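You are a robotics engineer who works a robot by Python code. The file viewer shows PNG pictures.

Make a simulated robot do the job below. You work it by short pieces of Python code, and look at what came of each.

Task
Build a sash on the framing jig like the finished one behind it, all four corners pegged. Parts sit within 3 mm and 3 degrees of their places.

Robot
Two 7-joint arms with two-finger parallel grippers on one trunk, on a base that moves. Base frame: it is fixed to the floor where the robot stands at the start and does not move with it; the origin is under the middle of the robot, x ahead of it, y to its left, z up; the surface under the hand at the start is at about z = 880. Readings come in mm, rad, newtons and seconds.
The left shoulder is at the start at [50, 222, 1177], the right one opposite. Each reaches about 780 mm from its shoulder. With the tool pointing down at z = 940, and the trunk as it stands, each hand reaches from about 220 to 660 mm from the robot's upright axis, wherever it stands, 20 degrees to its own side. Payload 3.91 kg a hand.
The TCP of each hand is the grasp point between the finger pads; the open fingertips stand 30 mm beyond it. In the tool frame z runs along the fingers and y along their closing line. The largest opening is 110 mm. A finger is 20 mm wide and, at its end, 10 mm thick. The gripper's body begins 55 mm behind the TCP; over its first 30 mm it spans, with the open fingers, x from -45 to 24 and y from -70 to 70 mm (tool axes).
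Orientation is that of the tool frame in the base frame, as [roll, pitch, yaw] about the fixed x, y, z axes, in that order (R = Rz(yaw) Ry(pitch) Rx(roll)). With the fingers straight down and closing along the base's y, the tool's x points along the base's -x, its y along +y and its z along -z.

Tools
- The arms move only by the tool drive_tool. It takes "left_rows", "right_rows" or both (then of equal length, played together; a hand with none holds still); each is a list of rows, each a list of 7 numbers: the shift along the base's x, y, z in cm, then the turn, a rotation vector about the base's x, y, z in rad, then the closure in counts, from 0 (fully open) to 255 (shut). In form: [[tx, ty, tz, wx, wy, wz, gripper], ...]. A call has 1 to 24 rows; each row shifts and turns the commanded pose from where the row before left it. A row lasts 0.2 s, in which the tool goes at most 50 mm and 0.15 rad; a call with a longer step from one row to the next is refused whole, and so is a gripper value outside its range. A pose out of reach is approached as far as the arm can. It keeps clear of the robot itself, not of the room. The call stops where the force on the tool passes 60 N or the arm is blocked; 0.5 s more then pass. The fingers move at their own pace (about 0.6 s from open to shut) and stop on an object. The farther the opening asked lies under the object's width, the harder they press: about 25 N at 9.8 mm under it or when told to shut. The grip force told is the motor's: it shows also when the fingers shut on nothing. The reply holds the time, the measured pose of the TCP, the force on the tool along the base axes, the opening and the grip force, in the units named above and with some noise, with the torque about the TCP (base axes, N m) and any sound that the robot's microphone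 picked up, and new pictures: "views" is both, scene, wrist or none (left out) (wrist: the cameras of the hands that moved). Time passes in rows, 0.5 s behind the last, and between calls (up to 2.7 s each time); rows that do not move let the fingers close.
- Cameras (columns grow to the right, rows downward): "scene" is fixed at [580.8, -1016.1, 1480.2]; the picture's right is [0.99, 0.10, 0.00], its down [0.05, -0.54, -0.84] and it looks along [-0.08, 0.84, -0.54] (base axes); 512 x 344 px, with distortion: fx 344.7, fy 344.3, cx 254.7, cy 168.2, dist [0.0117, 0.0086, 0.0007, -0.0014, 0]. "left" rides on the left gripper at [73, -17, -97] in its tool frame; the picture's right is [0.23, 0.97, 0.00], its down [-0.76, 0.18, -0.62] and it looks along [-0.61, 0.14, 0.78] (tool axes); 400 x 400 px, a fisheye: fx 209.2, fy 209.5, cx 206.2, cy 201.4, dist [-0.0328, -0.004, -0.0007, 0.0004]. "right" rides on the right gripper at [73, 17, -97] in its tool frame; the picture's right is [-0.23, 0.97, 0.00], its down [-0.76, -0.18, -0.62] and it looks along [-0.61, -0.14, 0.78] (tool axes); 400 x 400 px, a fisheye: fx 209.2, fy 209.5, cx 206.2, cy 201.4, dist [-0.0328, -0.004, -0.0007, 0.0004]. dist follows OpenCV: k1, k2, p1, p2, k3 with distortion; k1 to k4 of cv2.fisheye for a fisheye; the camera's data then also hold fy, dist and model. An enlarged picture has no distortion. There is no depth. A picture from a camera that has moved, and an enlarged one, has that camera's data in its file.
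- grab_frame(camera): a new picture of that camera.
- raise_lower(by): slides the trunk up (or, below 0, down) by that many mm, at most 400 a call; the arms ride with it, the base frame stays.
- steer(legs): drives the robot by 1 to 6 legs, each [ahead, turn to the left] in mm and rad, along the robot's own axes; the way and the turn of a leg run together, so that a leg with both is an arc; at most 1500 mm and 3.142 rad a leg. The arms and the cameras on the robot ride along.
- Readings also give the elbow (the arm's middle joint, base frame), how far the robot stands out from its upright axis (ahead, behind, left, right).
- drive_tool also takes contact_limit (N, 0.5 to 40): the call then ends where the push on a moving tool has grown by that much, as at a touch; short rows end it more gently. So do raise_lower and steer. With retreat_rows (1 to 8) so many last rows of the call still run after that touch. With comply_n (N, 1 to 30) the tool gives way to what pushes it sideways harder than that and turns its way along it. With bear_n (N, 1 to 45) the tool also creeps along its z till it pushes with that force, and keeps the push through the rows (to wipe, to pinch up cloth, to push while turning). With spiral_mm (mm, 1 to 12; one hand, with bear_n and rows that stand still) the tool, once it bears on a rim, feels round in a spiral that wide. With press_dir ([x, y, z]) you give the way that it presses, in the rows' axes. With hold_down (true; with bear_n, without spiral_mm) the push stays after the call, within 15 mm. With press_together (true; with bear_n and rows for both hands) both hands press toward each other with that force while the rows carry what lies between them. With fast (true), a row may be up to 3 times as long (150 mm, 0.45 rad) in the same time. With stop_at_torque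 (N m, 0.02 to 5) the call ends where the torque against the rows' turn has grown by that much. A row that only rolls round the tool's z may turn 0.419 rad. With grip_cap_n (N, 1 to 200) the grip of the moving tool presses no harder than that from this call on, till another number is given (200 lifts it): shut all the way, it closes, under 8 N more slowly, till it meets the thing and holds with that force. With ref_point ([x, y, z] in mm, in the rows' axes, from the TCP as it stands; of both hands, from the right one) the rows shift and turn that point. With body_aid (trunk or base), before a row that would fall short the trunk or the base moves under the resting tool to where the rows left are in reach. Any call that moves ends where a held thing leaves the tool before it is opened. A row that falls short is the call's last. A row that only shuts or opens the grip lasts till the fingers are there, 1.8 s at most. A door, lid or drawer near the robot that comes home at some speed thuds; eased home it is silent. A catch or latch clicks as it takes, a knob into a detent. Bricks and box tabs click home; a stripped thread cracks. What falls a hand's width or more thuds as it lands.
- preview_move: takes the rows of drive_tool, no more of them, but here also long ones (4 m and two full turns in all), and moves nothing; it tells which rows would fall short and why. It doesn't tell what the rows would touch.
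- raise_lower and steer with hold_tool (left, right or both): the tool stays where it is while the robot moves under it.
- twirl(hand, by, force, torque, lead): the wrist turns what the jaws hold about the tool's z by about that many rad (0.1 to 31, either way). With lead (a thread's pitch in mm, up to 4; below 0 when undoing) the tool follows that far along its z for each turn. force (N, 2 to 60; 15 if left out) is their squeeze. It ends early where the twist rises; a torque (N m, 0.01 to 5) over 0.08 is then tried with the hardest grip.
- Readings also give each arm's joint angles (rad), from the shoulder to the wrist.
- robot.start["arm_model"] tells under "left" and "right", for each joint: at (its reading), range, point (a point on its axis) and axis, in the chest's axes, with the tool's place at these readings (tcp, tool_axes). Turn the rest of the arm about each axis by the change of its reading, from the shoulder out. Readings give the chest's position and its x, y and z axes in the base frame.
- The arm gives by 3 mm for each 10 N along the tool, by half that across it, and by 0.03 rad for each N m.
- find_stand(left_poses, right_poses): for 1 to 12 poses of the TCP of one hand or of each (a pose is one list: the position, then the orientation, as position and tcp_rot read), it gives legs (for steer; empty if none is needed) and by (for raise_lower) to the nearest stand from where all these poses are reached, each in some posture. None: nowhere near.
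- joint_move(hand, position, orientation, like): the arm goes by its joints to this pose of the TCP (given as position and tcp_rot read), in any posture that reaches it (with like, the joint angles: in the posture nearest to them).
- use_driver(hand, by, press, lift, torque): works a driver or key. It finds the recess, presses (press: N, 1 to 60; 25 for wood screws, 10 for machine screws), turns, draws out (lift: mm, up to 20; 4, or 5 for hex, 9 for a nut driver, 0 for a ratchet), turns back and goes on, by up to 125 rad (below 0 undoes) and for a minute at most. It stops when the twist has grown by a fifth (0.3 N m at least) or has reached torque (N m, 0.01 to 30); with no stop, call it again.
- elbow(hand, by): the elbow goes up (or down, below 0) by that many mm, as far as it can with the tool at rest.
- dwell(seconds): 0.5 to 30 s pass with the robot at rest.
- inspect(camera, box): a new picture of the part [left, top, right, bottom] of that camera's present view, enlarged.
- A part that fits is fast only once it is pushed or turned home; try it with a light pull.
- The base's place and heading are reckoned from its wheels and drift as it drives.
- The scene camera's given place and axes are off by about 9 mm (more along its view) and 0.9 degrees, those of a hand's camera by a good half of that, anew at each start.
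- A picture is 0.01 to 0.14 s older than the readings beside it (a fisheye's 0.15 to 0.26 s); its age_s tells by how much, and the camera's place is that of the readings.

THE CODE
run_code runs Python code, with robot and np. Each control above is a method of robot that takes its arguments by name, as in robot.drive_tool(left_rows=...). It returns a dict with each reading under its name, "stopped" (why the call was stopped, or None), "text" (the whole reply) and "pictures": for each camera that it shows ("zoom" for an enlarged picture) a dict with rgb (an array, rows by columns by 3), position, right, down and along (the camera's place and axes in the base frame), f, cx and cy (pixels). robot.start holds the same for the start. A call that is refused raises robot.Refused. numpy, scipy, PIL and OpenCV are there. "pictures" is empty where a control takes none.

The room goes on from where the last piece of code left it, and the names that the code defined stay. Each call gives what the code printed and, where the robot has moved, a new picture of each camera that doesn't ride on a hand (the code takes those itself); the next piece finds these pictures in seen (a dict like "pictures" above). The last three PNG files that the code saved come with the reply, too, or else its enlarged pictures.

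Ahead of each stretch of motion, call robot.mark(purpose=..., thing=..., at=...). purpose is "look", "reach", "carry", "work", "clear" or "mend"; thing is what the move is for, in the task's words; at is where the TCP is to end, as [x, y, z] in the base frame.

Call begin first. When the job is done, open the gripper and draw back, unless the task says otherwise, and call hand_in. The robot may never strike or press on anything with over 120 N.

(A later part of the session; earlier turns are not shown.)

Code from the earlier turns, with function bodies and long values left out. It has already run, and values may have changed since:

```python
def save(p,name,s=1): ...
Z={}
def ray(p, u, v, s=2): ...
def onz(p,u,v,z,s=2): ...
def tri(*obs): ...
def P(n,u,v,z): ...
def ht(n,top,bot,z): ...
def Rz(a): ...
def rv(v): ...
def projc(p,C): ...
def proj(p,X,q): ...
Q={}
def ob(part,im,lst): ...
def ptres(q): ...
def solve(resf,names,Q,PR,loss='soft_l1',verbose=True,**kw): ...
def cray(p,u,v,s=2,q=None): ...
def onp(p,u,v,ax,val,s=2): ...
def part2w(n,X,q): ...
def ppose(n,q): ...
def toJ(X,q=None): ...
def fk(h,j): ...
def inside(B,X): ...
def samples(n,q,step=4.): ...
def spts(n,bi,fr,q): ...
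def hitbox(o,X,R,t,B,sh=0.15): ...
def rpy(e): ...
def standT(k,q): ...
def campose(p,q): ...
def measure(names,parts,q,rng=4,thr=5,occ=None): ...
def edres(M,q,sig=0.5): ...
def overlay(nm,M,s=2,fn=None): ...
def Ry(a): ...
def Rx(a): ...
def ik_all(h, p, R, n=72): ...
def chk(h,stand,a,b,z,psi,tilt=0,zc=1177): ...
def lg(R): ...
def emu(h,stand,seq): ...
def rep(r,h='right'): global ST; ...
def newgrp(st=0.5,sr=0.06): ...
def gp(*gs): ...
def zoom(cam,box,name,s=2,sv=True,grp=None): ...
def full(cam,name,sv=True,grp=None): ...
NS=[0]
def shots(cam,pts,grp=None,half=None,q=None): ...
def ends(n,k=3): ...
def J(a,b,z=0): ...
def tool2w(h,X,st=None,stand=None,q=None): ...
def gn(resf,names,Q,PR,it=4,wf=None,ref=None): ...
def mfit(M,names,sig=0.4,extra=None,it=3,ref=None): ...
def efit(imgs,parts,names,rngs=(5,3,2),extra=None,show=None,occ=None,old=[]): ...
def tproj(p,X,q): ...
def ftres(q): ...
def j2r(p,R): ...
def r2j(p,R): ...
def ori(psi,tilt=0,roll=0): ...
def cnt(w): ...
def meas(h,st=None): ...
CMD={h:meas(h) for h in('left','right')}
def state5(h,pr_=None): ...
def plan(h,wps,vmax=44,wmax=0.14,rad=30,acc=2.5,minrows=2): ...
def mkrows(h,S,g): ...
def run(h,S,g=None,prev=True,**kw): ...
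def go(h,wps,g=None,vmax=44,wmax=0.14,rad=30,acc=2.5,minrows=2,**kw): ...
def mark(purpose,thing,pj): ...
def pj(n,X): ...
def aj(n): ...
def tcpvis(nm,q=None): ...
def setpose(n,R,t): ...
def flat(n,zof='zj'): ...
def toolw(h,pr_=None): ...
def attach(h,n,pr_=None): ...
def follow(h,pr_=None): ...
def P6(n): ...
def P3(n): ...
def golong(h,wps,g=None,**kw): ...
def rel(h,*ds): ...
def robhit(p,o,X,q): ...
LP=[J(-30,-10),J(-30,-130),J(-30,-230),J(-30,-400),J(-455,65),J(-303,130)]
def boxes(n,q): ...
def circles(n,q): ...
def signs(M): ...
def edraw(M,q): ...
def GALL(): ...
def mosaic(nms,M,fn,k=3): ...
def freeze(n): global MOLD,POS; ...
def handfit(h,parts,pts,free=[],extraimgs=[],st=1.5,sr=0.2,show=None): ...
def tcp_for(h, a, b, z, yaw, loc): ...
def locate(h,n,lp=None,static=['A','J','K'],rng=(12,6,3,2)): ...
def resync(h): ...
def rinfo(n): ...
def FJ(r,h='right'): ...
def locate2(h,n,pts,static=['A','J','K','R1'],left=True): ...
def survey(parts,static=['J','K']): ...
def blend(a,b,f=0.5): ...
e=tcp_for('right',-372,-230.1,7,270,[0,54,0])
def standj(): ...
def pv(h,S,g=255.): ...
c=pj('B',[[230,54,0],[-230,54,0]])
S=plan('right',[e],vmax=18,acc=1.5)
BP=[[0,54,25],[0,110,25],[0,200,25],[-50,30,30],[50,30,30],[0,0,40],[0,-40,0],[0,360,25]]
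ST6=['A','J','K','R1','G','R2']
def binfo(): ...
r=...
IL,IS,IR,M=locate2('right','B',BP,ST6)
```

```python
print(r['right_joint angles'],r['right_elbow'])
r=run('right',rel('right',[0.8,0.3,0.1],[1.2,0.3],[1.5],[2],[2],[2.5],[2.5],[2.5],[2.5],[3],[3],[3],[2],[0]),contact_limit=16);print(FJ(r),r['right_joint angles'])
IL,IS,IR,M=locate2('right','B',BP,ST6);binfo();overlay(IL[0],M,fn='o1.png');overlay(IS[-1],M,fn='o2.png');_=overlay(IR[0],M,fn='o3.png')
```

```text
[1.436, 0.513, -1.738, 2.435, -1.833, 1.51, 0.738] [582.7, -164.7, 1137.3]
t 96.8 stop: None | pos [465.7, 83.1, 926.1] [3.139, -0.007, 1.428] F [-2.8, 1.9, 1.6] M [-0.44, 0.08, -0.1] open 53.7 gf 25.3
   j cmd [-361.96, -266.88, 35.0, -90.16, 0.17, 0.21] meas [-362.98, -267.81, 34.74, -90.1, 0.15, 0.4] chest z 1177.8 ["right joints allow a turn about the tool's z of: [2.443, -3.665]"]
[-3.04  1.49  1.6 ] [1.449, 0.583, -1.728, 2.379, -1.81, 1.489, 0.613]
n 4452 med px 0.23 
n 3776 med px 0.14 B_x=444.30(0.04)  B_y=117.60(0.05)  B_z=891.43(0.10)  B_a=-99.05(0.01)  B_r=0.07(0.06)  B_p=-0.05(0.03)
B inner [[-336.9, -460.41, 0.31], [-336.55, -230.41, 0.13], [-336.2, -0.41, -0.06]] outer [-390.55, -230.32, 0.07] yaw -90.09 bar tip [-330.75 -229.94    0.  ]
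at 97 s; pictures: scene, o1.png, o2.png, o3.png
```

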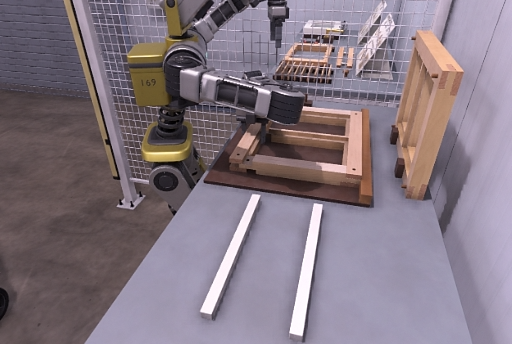

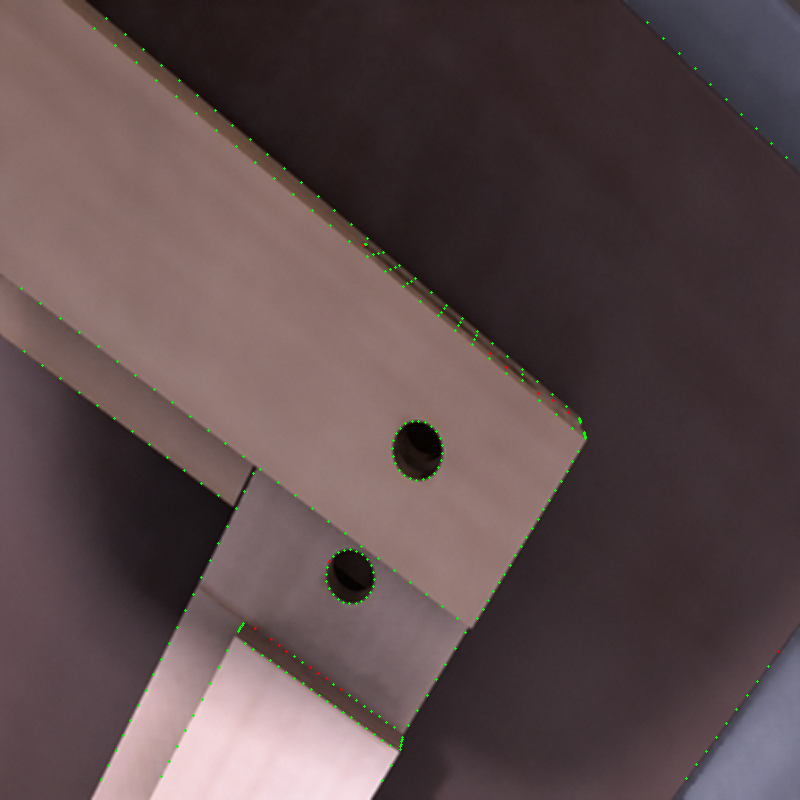

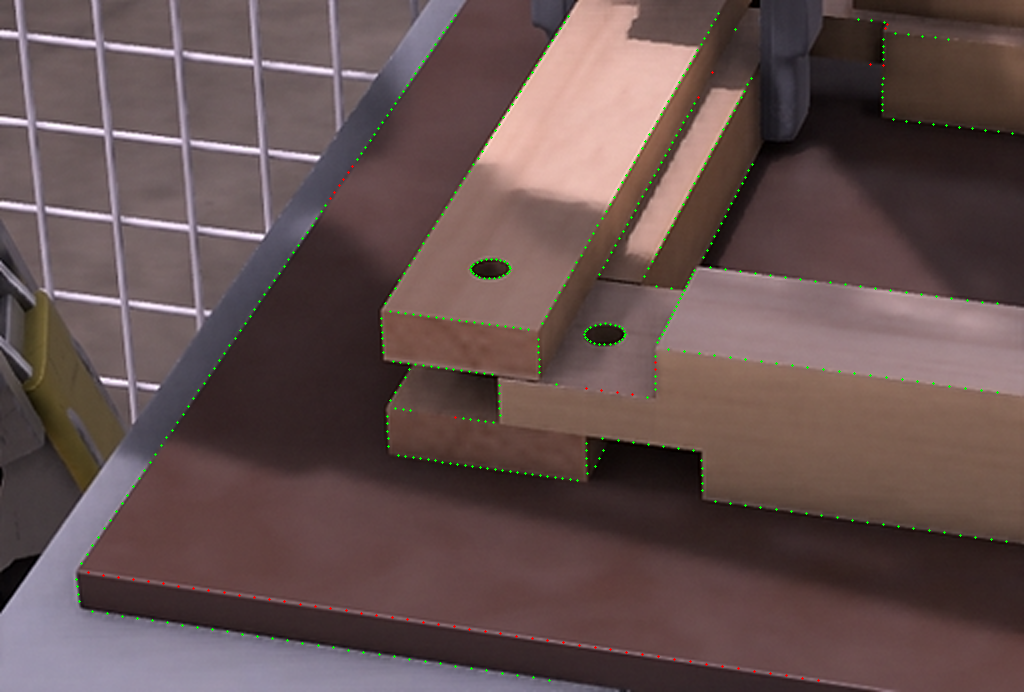

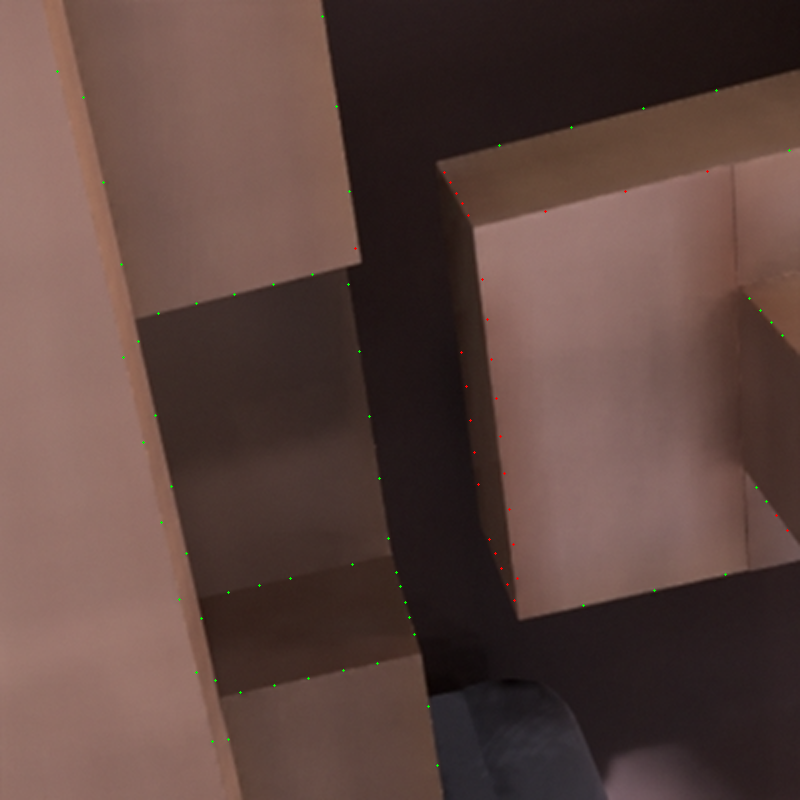

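```python
r=run('right',rel('right',[0.8,0.3],[1.2,0.3],[1.2,0.25],[1.0],[0],[0]),contact_limit=16);print(FJ(r))
IL,IS,IR,M=locate2('right','B',BP,ST6);binfo();_=overlay(IR[0],M,fn='o3.png')
```

```text
t 98.2 stop: None | pos [469.9, 84.2, 926.0] [3.138, -0.004, 1.427] F [-1.2, 0.2, -0.6] M [0.0, 0.1, 0.04] open 53.7 gf 25.0
   j cmd [-359.4, -266.18, 34.79, -90.08, 0.14, 0.24] meas [-358.98, -266.13, 34.64, -90.15, 0.21, 0.23] chest z 1177.7 ["right joints allow a turn about the tool's z of: [2.443, -3.665]"]
[-1.22  0.03 -0.6 ]
n 4405 med px 0.22 
n 3707 med px 0.16 B_x=448.99(0.04)  B_y=117.30(0.05)  B_z=891.58(0.09)  B_a=-99.10(0.01)  B_r=0.02(0.06)  B_p=-0.03(0.03)
B inner [[-332.41, -460.02, 0.33], [-331.86, -230.02, 0.23], [-331.32, -0.02, 0.13]] outer [-385.86, -229.89, 0.21] yaw -90.14 bar tip [-330.75 -229.94    0.  ]
at 98 s; pictures: scene, o3.png
```

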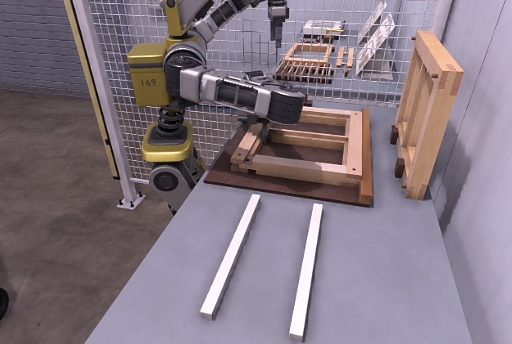

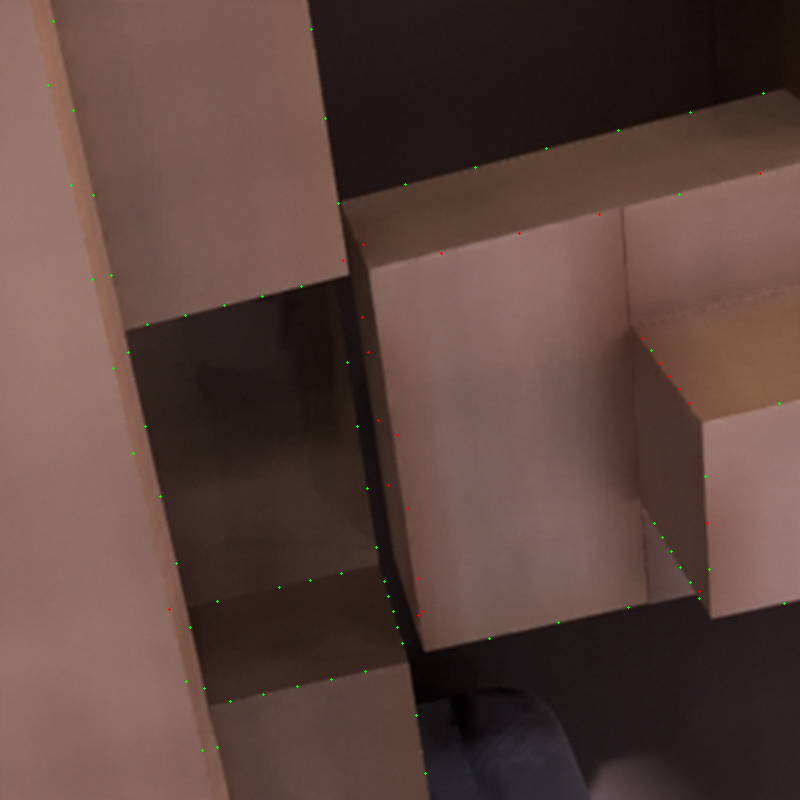

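```python
r=run('right',rel('right',[0.5,0.25,-0.1,0.04],[1,0.05,-0.1,0.04],[1.2],[1.5],[2],[2.5],[2.5],[2.5],[3],[3],[2.5]),contact_limit=14);print(FJ(r))
IL,IS,IR,M=locate2('right','B',BP,ST6);binfo();_=overlay(IR[0],M,fn='o3.png')
```

```text
t 100.0 stop: stopped in row 6 (right hand): the force on the tool changed by as much as was asked; the commanded pose now lies on the row's line, as far along as the tool got | pos [474.9, 84.1, 925.7] [3.137, -0.006, 1.425] F [1.2, -0.6, -0.3] M [0.01, 0.06, 0.0] open 53.7 gf 25.2
   j cmd [-336.71, -266.32, 34.82, -90.06, 0.1, 0.16] meas [-354.02, -265.53, 34.34, -90.27, 0.26, 0.34] chest z 1177.7 ["right joints allow a turn about the tool's z of: [2.443, -3.665]", "stopped in row 6 (right hand): the force on the tool changed by as much as was asked; the commanded pose now lies on the row's line, as far along as the tool got"]
[ 1.27 -0.43 -0.3 ]
n 4303 med px 0.24 
n 3534 med px 0.16 B_x=454.12(0.04)  B_y=116.65(0.06)  B_z=891.98(0.09)  B_a=-99.17(0.01)  B_r=-0.06(0.06)  B_p=-0.03(0.03)
B inner [[-327.52, -459.93, 0.67], [-326.7, -229.93, 0.56], [-325.88, 0.07, 0.46]] outer [-380.7, -229.73, 0.62] yaw -90.21 bar tip [-330.75 -229.94    0.  ]
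at 100 s; pictures: scene, o3.png
```

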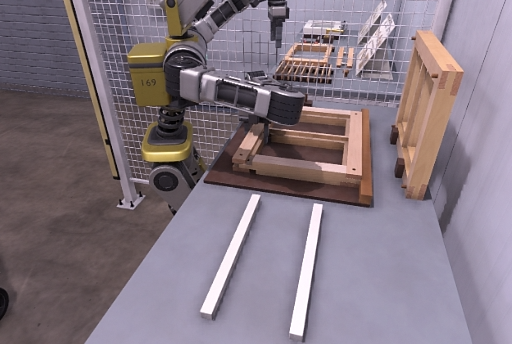

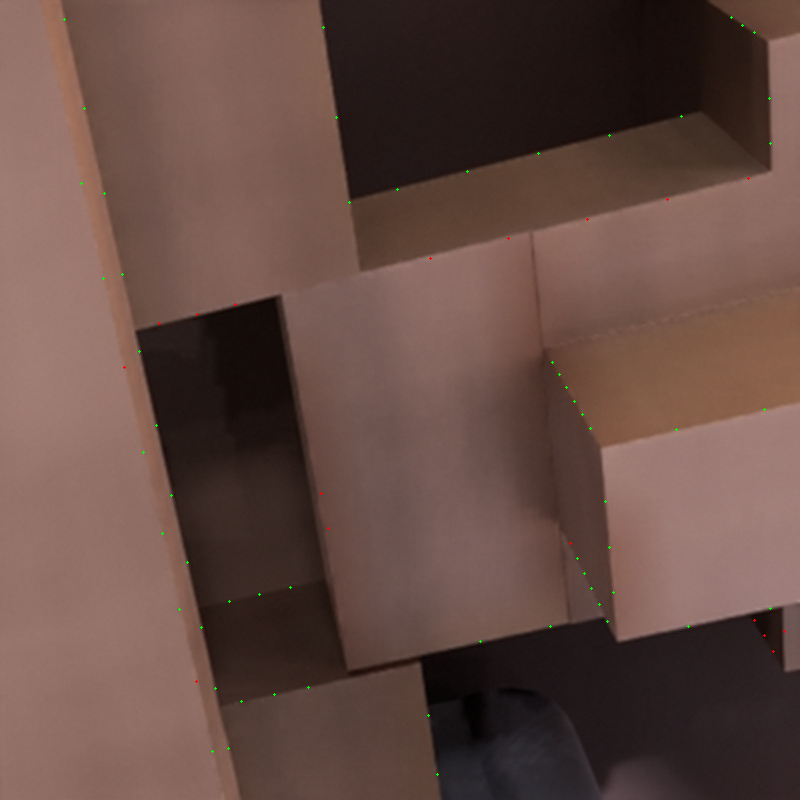

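```python
r=run('right',rel('right',[1,0,-0.1,0.04],[1.5,0,-0.1,0.04],[2,0,0,0.04],[2,0,0,0.04],[2,0,0,0.04],[2],[2,-0.1],[2,-0.1],[2,-0.1],[2],[1.5],[1.5],[1],[1],[0],[0]),contact_limit=30);print(FJ(r))
IL,IS,IR,M=locate2('right','B',BP,ST6);binfo();overlay(IL[0],M,fn='o1.png');overlay(IS[-1],M,fn='o2.png');_=overlay(IR[0],M,fn='o3.png')
```

```text
t 103.3 stop: None | pos [496.3, 81.0, 926.1] [3.14, -0.007, 1.43] F [-7.5, -1.6, 3.9] M [-0.01, -0.1, 0.08] open 53.7 gf 25.2
   j cmd [-330.23, -266.86, 35.07, -89.98, -0.09, 0.16] meas [-332.39, -265.59, 34.74, -89.98, 0.09, 0.4] chest z 1178.3 ["right joints allow a turn about the tool's z of: [2.618, -3.491]"]
[-7.2  -2.64  3.9 ]
n 4046 med px 0.23 
n 3203 med px 0.17 B_x=474.64(0.05)  B_y=113.42(0.08)  B_z=892.17(0.11)  B_a=-98.89(0.01)  B_r=-0.11(0.07)  B_p=0.04(0.03)
B inner [[-305.62, -459.65, 0.56], [-305.93, -229.65, 0.7], [-306.24, 0.35, 0.85]] outer [-359.93, -229.72, 0.81] yaw -89.92 bar tip [-330.75 -229.94    0.  ]
at 103 s; pictures: scene, o1.png, o2.png, o3.png
```

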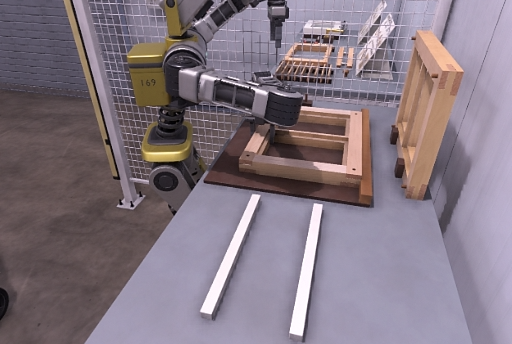

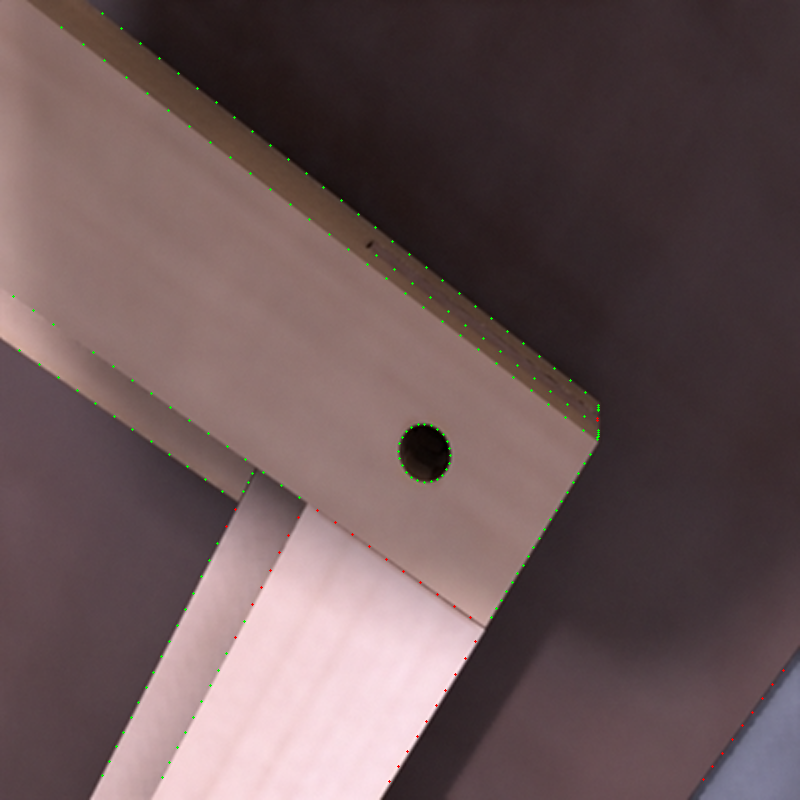

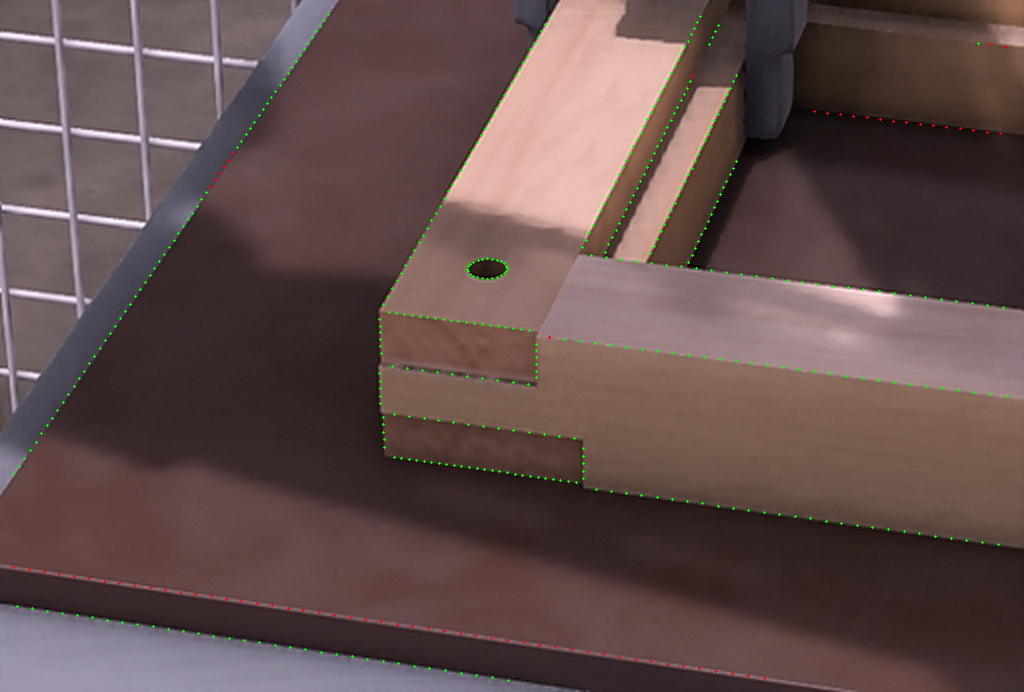

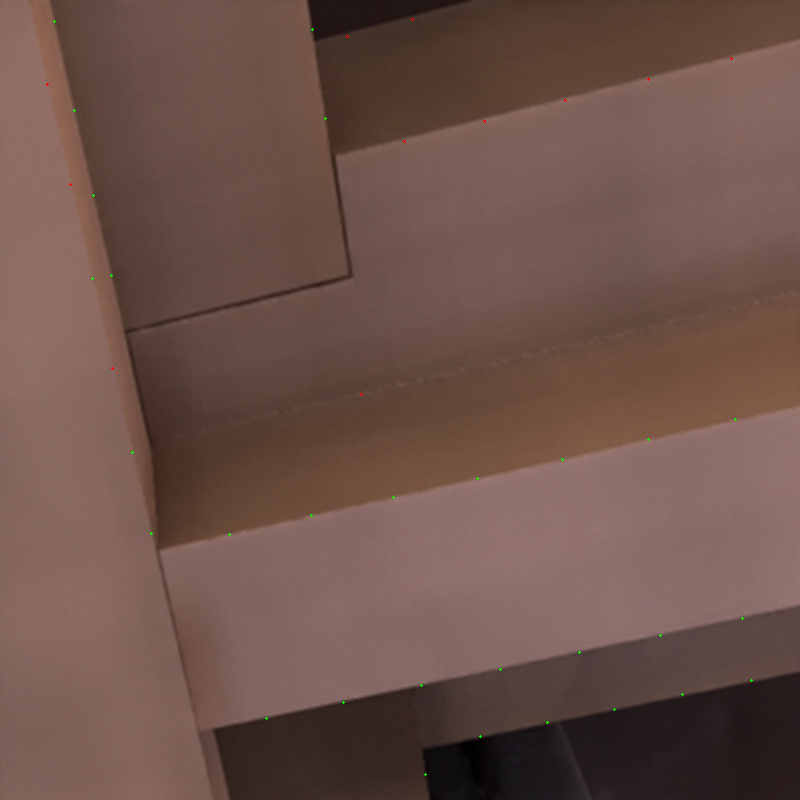

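```python
def holes():
    out={}
    for nm,s,sx,r_,rx in[('FL','A',1,'R1',-1),('FR','A',-1,'R2',1),('NL','B',-1,'R1',1),('NR','B',1,'R2',-1)]:
        a=pj(s,[sx*203,21,44]);b=pj(r_,[rx*159,27,44]);out[nm]=a;print(nm,np.round(a,2),'tenon hole off',np.round((b-a)[:2],2))
    return out
gl=Z[IL[0]]['grp'];gr=Z[IR[0]]['grp']
IS2=shots('scene',ends('A')+ends('R2')+ends('R1'))
M=efit(IL+IS+IR+IS2,ST6+['B'],P6('B')+P3('A')+P3('R1')+P3('R2')+P3('G')+gp(gl,gr),(5,3,2),show=[])
binfo();rinfo('R1');rinfo('R2');holes()
```

```text
n 5621 med px 0.14 
B inner [[-305.89, -459.08, 0.26], [-306.02, -229.08, 0.14], [-306.16, 0.92, 0.02]] outer [-360.02, -229.11, 0.1] yaw -89.97 bar tip [-377.27 -228.51    0.  ]
R1 outer ends [[0.06, -0.43, 0.0], [-359.93, 1.32, 0.0]] inner [[-0.2, -54.43, 0.0], [-360.19, -52.68, 0.0]] yaw 179.72
R2 outer ends [[-359.99, -460.73, 0.0], [0.01, -460.48, 0.0]] inner [[-360.03, -406.73, 0.0], [-0.03, -406.48, 0.0]] yaw 0.04
FL [-21.11 -27.32  44.  ] tenon hole off [ 0.04 -0.01]
FR [ -21.14 -433.32   44.  ] tenon hole off [ 0.13 -0.17]
NL [-339.18  -26.08   44.01] tenon hole off [0.11 0.29]
NR [-338.93 -432.08   44.22] tenon hole off [-0.07 -1.63]
at 103 s; pictures: 728_zoom.png, 729_zoom.png, 730_zoom.png
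```

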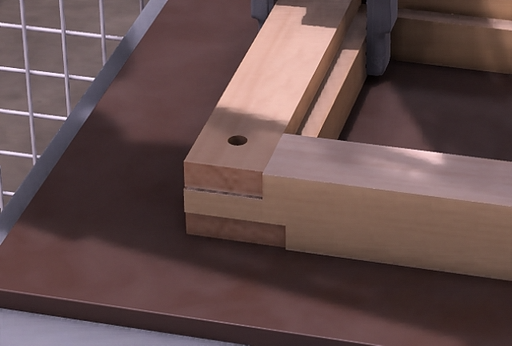

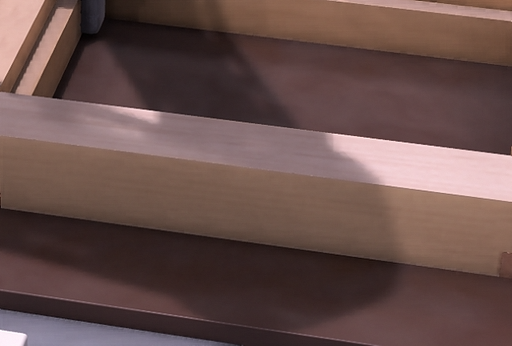

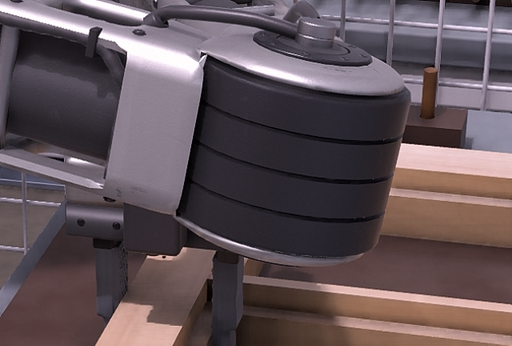

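```python
t=J(-179.9,-230.0);Q.update(G_x=t[0],G_y=t[1],G_a=Q['J_a']+179.8)
def gprior(q): return np.array([(toJ([q['G_x'],q['G_y'],0],q)[0]+179.95)/0.15])
r=run('right',rel('right',[0,-0.7,0.3],[0,-0.7,0.3],[0,-0.7,0.2],[0],[0]),contact_limit=25);print(FJ(r))
def allfit(h='right',pts=BP):
    follow(h,meas(h));flat('B');gl=newgrp(1.5,0.15);gr=newgrp(1.5,0.2)
    IL=shots('left',ends('B',4)+ends('R1')+LP,gl);fl='l%d_f'%NS[0];IR=shots('right',[part2w('B',p,Q) for p in pts],gr);fr='r%d_f'%NS[0]
    IS=shots('scene',ends('B')[::-1]+ends('A')+ends('R2')+ends('R1'))
    efit([fl,fr],ST6+['B'],P3('B')+gp(gl,gr),(4,2),show=[])
    efit(IL+IS+IR,ST6+['B'],P3('B')+gp(gl,gr),(10,5),show=[])
    M=efit(IL+IS+IR,ST6+['B'],P3('B')+P3('A')+P3('R1')+P3('R2')+P3('G')+gp(gl,gr),(5,3,2),show=[],extra=gprior)
    attach(h,'B',tcpvis(fr));CMD[h]=tcpvis(fr)
    return IL,IS,IR,M
IL,IS,IR,M=allfit();binfo();rinfo('R1');rinfo('R2');holes();overlay(IL[0],M,fn='o1.png');_=overlay(IS[0],M,fn='o2.png')
```

```text
t 104.5 stop: None | pos [496.2, 80.7, 926.1] [3.14, -0.007, 1.43] F [-5.5, 5.3, 0.1] M [-0.06, -0.04, 0.03] open 53.7 gf 25.1
   j cmd [-332.76, -268.52, 36.19, -89.92, -0.2, 0.35] meas [-332.45, -265.9, 34.74, -89.98, 0.09, 0.4] chest z 1177.3 ["right joints allow a turn about the tool's z of: [2.618, -3.491]"]
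[-6.19  4.47  0.1 ]
n 2035 med px 0.13 
n 4378 med px 0.17 
n 4435 med px 0.12 
B inner [[-306.04, -459.15, 0.0], [-306.13, -229.15, 0.0], [-306.22, 0.85, 0.0]] outer [-360.13, -229.17, 0.0] yaw -89.98 bar tip [-330.95 -228.89    0.  ]
R1 outer ends [[0.08, -0.55, 0.0], [-359.92, 1.38, 0.0]] inner [[-0.21, -54.55, 0.0], [-360.21, -52.62, 0.0]] yaw 179.69
R2 outer ends [[-360.07, -460.75, 0.0], [-0.07, -460.48, 0.0]] inner [[-360.12, -406.75, 0.0], [-0.12, -406.48, 0.0]] yaw 0.04
FL [-21.13 -27.44  44.  ] tenon hole off [0.07 0.01]
FR [ -21.14 -433.44   44.  ] tenon hole off [ 0.04 -0.05]
NL [-339.21  -26.16   44.  ] tenon hole off [0.15 0.43]
NR [-339.05 -432.16   44.  ] tenon hole off [-0.04 -1.58]
at 105 s; pictures: scene, o1.png, o2.png
```

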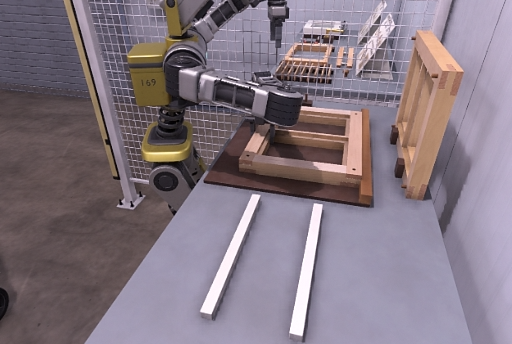

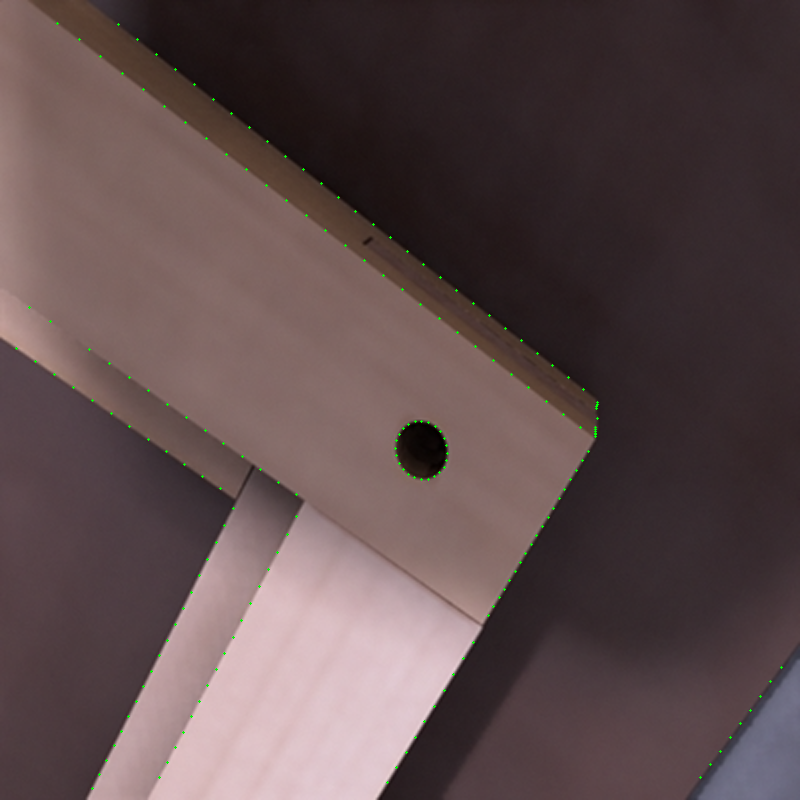

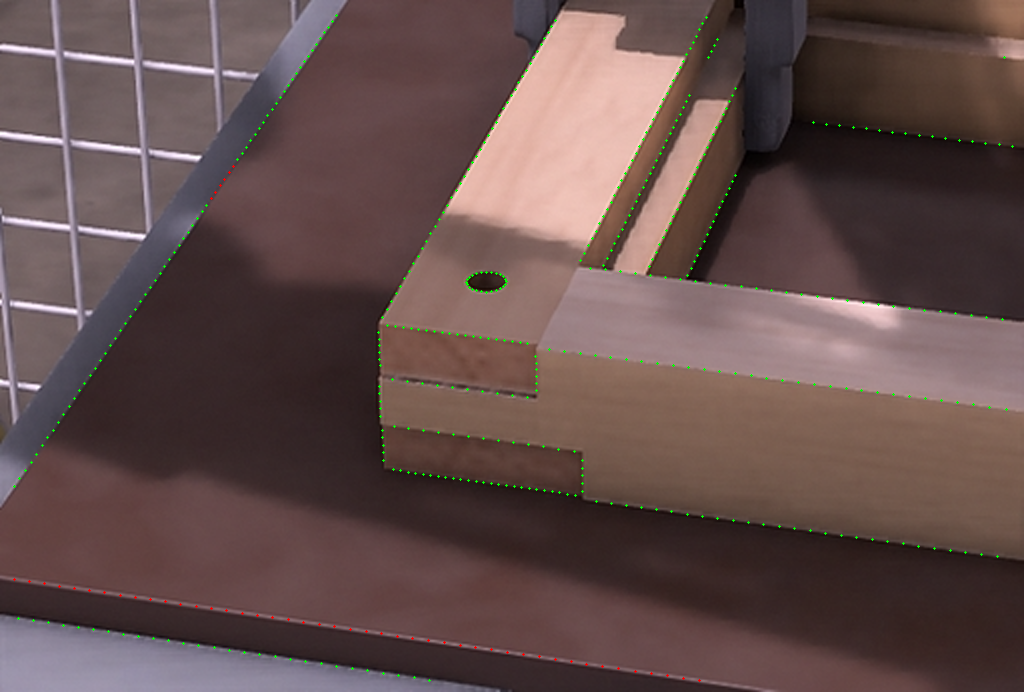

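```python
r=run('right',rel('right',[0,-0.7,0.1],[0,-0.7,0.1],[0,-0.6,0.1],[0],[0]),contact_limit=25);print(FJ(r))
IL,IS,IR,M=allfit();binfo();rinfo('R1');rinfo('R2');holes();overlay(IL[0],M,fn='o1.png');_=overlay(IS[0],M,fn='o2.png')
```

```text
t 105.8 stop: None | pos [495.0, 79.3, 926.4] [3.14, -0.006, 1.427] F [-5.9, 5.0, 0.2] M [-0.07, -0.05, 0.0] open 53.7 gf 25.4
   j cmd [-333.07, -267.68, 35.08, -89.98, 0.12, 0.26] meas [-333.44, -267.45, 35.04, -90.15, 0.09, 0.34] chest z 1177.3 ["right joints allow a turn about the tool's z of: [2.618, -3.491]"]
[-6.54  4.12  0.2 ]
n 2085 med px 0.14 
n 4372 med px 0.29 
n 4438 med px 0.12 
B inner [[-306.29, -460.97, 0.0], [-306.1, -230.97, 0.0], [-305.91, -0.97, 0.0]] outer [-360.1, -230.93, 0.0] yaw -90.05 bar tip [-330.95 -230.65    0.  ]
R1 outer ends [[0.14, -0.3, 0.0], [-359.86, -0.26, 0.0]] inner [[0.13, -54.3, 0.0], [-359.87, -54.26, 0.0]] yaw 179.99
R2 outer ends [[-359.96, -462.45, 0.0], [0.03, -460.29, 0.0]] inner [[-360.29, -408.45, 0.0], [-0.29, -406.29, 0.0]] yaw 0.34
FL [-21.14 -27.45  44.  ] tenon hole off [0.27 0.14]
FR [ -21.14 -433.45   44.  ] tenon hole off [0.01 0.03]
NL [-338.93  -27.94   44.  ] tenon hole off [0.06 0.68]
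NR [-339.27 -433.94   44.  ] tenon hole off [ 0.14 -1.38]
at 106 s; pictures: scene, o1.png, o2.png
```

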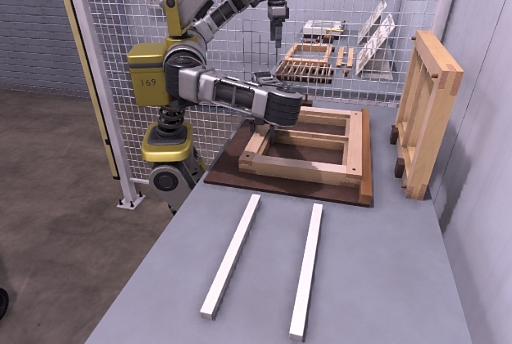

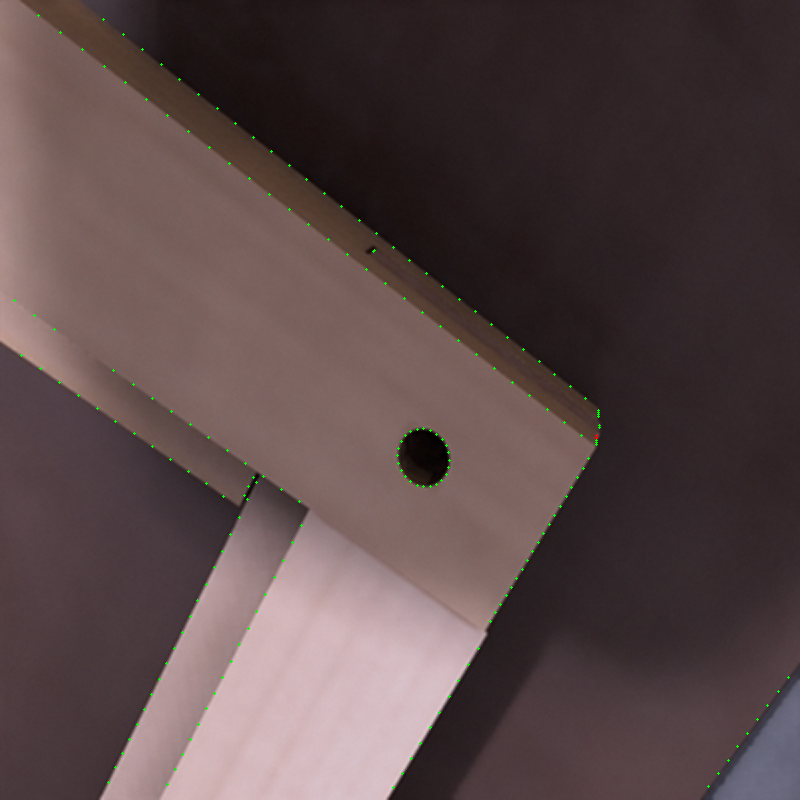

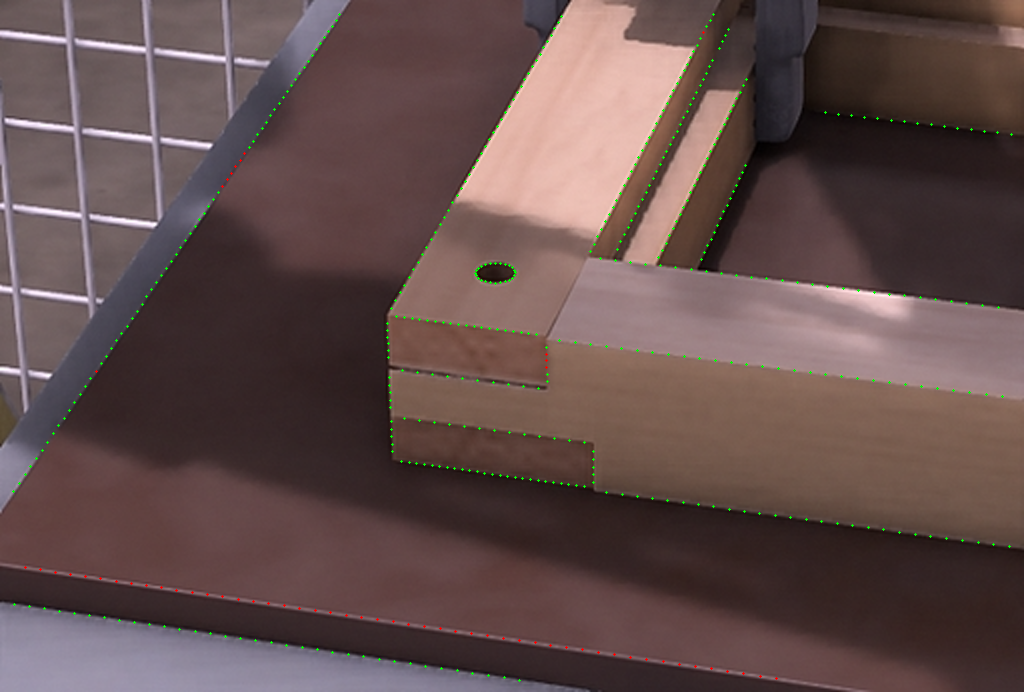

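```python
s=state5('right');mark('clear','second stile',[-333,-267,92])
r=run('right',rel('right',[-1.6,1.0]),cnt(70))
CMD['right']=meas('right');s=state5('right')
mark('reach','near right corner of the sash',[-314,-478,37])
S=plan('right',[[s[0],s[1],96,-90],[-290,-380,96,-90,-12],[-314,-480,94,-90,-19],[-314,-479,37,-90,-19]],rad=20,acc=2.5,vmax=34);S=np.r_[S,[S[-1]]];print(S)
r=run('right',S,[cnt(70)]*4+[cnt(13)]*(len(S)-4))
def allfit2(pts,h='right'):
    gl=newgrp(1.5,0.15);gr=newgrp(1.5,0.2)
    IL=shots('left',ends('B',4)+ends('R1')+LP,gl);fl='l%d_f'%NS[0];IR=shots('right',pts,gr);fr='r%d_f'%NS[0]
    IS=shots('scene',ends('B')[::-1]+ends('A')+ends('R2')+ends('R1'))
    efit([fl,fr],ST6+['B'],gp(gl,gr),(4,2),show=[])
    efit(IL+IS+IR,ST6+['B'],P3('B')+P3('R2')+gp(gl,gr),(10,5),show=[])
    M=efit(IL+IS+IR,ST6+['B'],P3('B')+P3('A')+P3('R1')+P3('R2')+P3('G')+gp(gl,gr),(5,3,2),show=[],extra=gprior)
    CMD['right']=tcpvis(fr)
    return IL,IS,IR,M
CP=[J(-339,-433,44),J(-310,-406,30),J(-340,-370,40),J(-260,-430,40),J(-200,-430,40),J(-450,-430,0)]
IL,IS,IR,M=allfit2(CP);print(state5('right'));binfo();rinfo('R1');rinfo('R2');holes();_=overlay(IS[0],M,fn='o2.png');_=overlay(IR[0],M,fn='o3.png')
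```

```text
t 106.5 stop: None | pos [496.5, 78.4, 923.8] [3.14, 0.001, 1.43] F [-0.7, 0.0, 0.5] M [-0.01, 0.02, -0.01] open 69.9 gf 0.0
   j cmd [-334.68, -266.53, 34.76, -90.04, 0.06, 0.32] meas [-331.83, -268.13, 32.44, -89.98, 0.09, -0.06] chest z 1177.1 ["right joints allow a turn about the tool's z of: [2.618, -3.491]"]
[[-331.83 -268.13   43.32  -89.99    0.08   -0.05]
 [-331.83 -268.13   65.09  -89.99    0.04   -0.03]
 [-328.46 -277.14   94.01  -90.     -0.96   -0.  ]
 [-317.12 -307.46   96.    -90.     -4.22    0.  ]
 [-305.69 -338.05   96.    -90.     -7.5     0.  ]
 [-294.72 -368.78   95.98  -90.    -10.77    0.  ]
 [-295.06 -401.08   95.58  -90.    -13.48    0.  ]
 [-302.68 -432.83   94.94  -90.    -15.7     0.  ]
 [-310.3  -464.56   94.03  -90.    -17.92    0.  ]
 [-314.   -479.57   69.65  -90.    -19.      0.  ]
 [-314.   -479.19   47.88  -90.    -19.      0.  ]
 [-314.   -479.     37.    -90.    -19.      0.  ]
 [-314.   -479.     37.    -90.    -19.      0.  ]]
t 109.7 stop: None | pos [484.6, -134.0, 928.5] [-2.811, -0.004, 1.428] F [0.2, 0.5, 0.0] M [-0.05, 0.04, 0.0] open 13.3 gf 0.0
   j cmd [-314.0, -479.0, 37.0, -90.0, -19.0, 0.0] meas [-313.74, -480.1, 37.14, -90.1, -18.94, 0.26] chest z 1177.1 ["right joints allow a turn about the tool's z of: [3.316, -2.443]"]
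n 2094 med px 0.12 
n 4178 med px 0.14 
n 4266 med px 0.12 
[-313.81 -480.2    35.86  -90.15  -18.86    0.15]
B inner [[-306.28, -460.97, 0.0], [-306.1, -230.97, 0.0], [-305.92, -0.97, 0.0]] outer [-360.1, -230.92, 0.0] yaw -90.04 bar tip [-330.95 -230.66    0.  ]
R1 outer ends [[0.11, -0.3, 0.0], [-359.89, -0.24, 0.0]] inner [[0.1, -54.3, 0.0], [-359.9, -54.24, 0.0]] yaw 179.99
R2 outer ends [[-360.11, -462.55, 0.0], [-0.12, -460.24, 0.0]] inner [[-360.46, -408.55, 0.0], [-0.47, -406.24, 0.0]] yaw 0.37
FL [-21.14 -27.44  44.  ] tenon hole off [0.24 0.15]
FR [ -21.14 -433.44   44.  ] tenon hole off [-0.16  0.07]
NL [-338.94  -27.94   44.  ] tenon hole off [0.04 0.7 ]
NR [-339.25 -433.94   44.  ] tenon hole off [-0.03 -1.48]
at 110 s; pictures: scene, o2.png, o3.png
```

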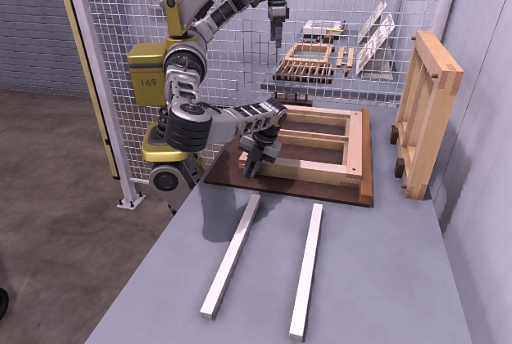

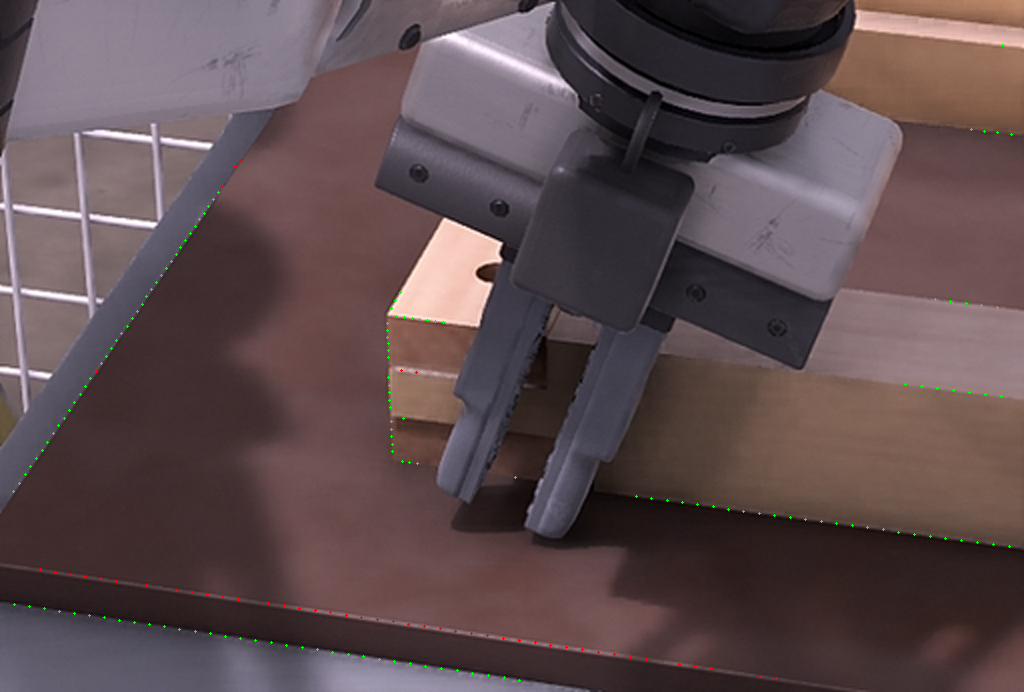

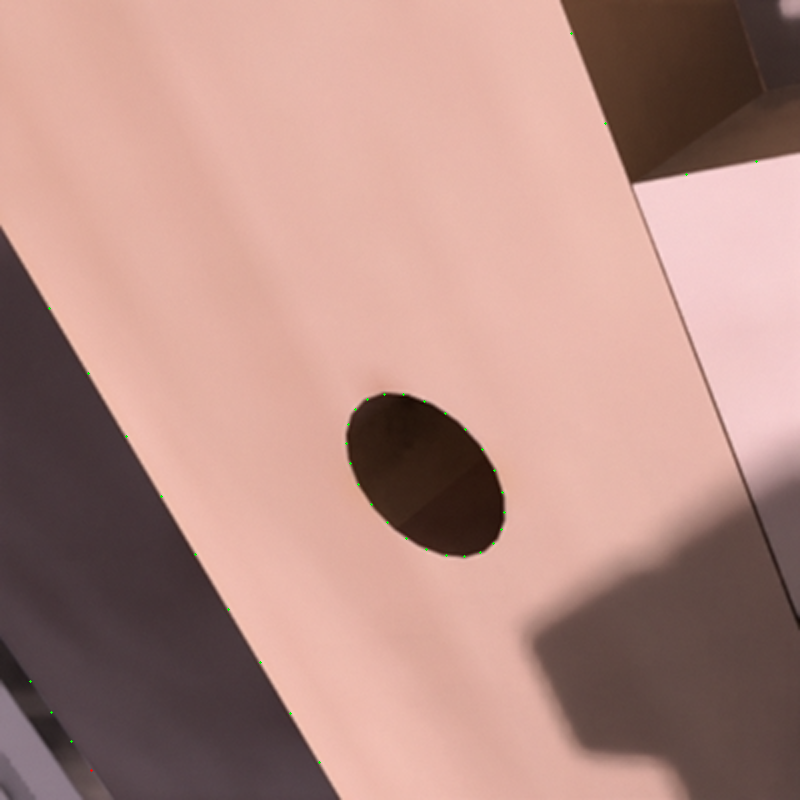

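```python
mark('work','near right corner of the sash',[-314,-470,37])
r=run('right',rel('right',[0,2,0.7],[0,3,0.8],[0,2.2],[0,1.2],[0,0.9],[0,0.6],[0],[0]),contact_limit=12);print(FJ(r))
IL,IS,IR,M=allfit2(CP);print(state5('right'));binfo();rinfo('R1');rinfo('R2');holes();_=overlay(IS[0],M,fn='o2.png');mosaic(IR[:6],M,'o3.png')
```

```text
t 111.5 stop: None | pos [486.2, -124.0, 930.5] [-2.811, -0.004, 1.428] F [0.2, -3.4, 0.9] M [0.07, -0.01, 0.02] open 13.3 gf 0.1
   j cmd [-313.81, -470.3, 37.36, -90.15, -18.86, 0.15] meas [-313.56, -469.97, 39.14, -90.1, -18.94, 0.26] chest z 1177.1 ["right joints allow a turn about the tool's z of: [3.316, -2.618]"]
[ 0.68 -3.34  0.9 ]
n 2069 med px 0.15 
n 4210 med px 0.17 
n 4273 med px 0.12 
[-312.52 -470.45   39.06  -90.17  -18.77    0.19]
B inner [[-306.38, -459.93, 0.0], [-306.18, -229.93, 0.0], [-305.99, 0.07, 0.0]] outer [-360.18, -229.89, 0.0] yaw -90.05 bar tip [-330.95 -229.84    0.  ]
R1 outer ends [[0.2, -0.29, 0.0], [-359.8, 0.01, 0.0]] inner [[0.16, -54.29, 0.0], [-359.84, -53.99, 0.0]] yaw 179.95
R2 outer ends [[-360.42, -459.68, 0.0], [-0.42, -460.67, 0.0]] inner [[-360.28, -405.68, 0.0], [-0.28, -406.67, 0.0]] yaw -0.16
FL [-21.14 -27.43  44.  ] tenon hole off [0.32 0.16]
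FR [ -21.14 -433.43   44.  ] tenon hole off [-0.21 -0.18]
NL [-339.01  -26.9    44.  ] tenon hole off [ 0.19 -0.1 ]
NR [-339.36 -432.9    44.  ] tenon hole off [0.01 0.17]
at 112 s; pictures: scene, o2.png, o3.png
```

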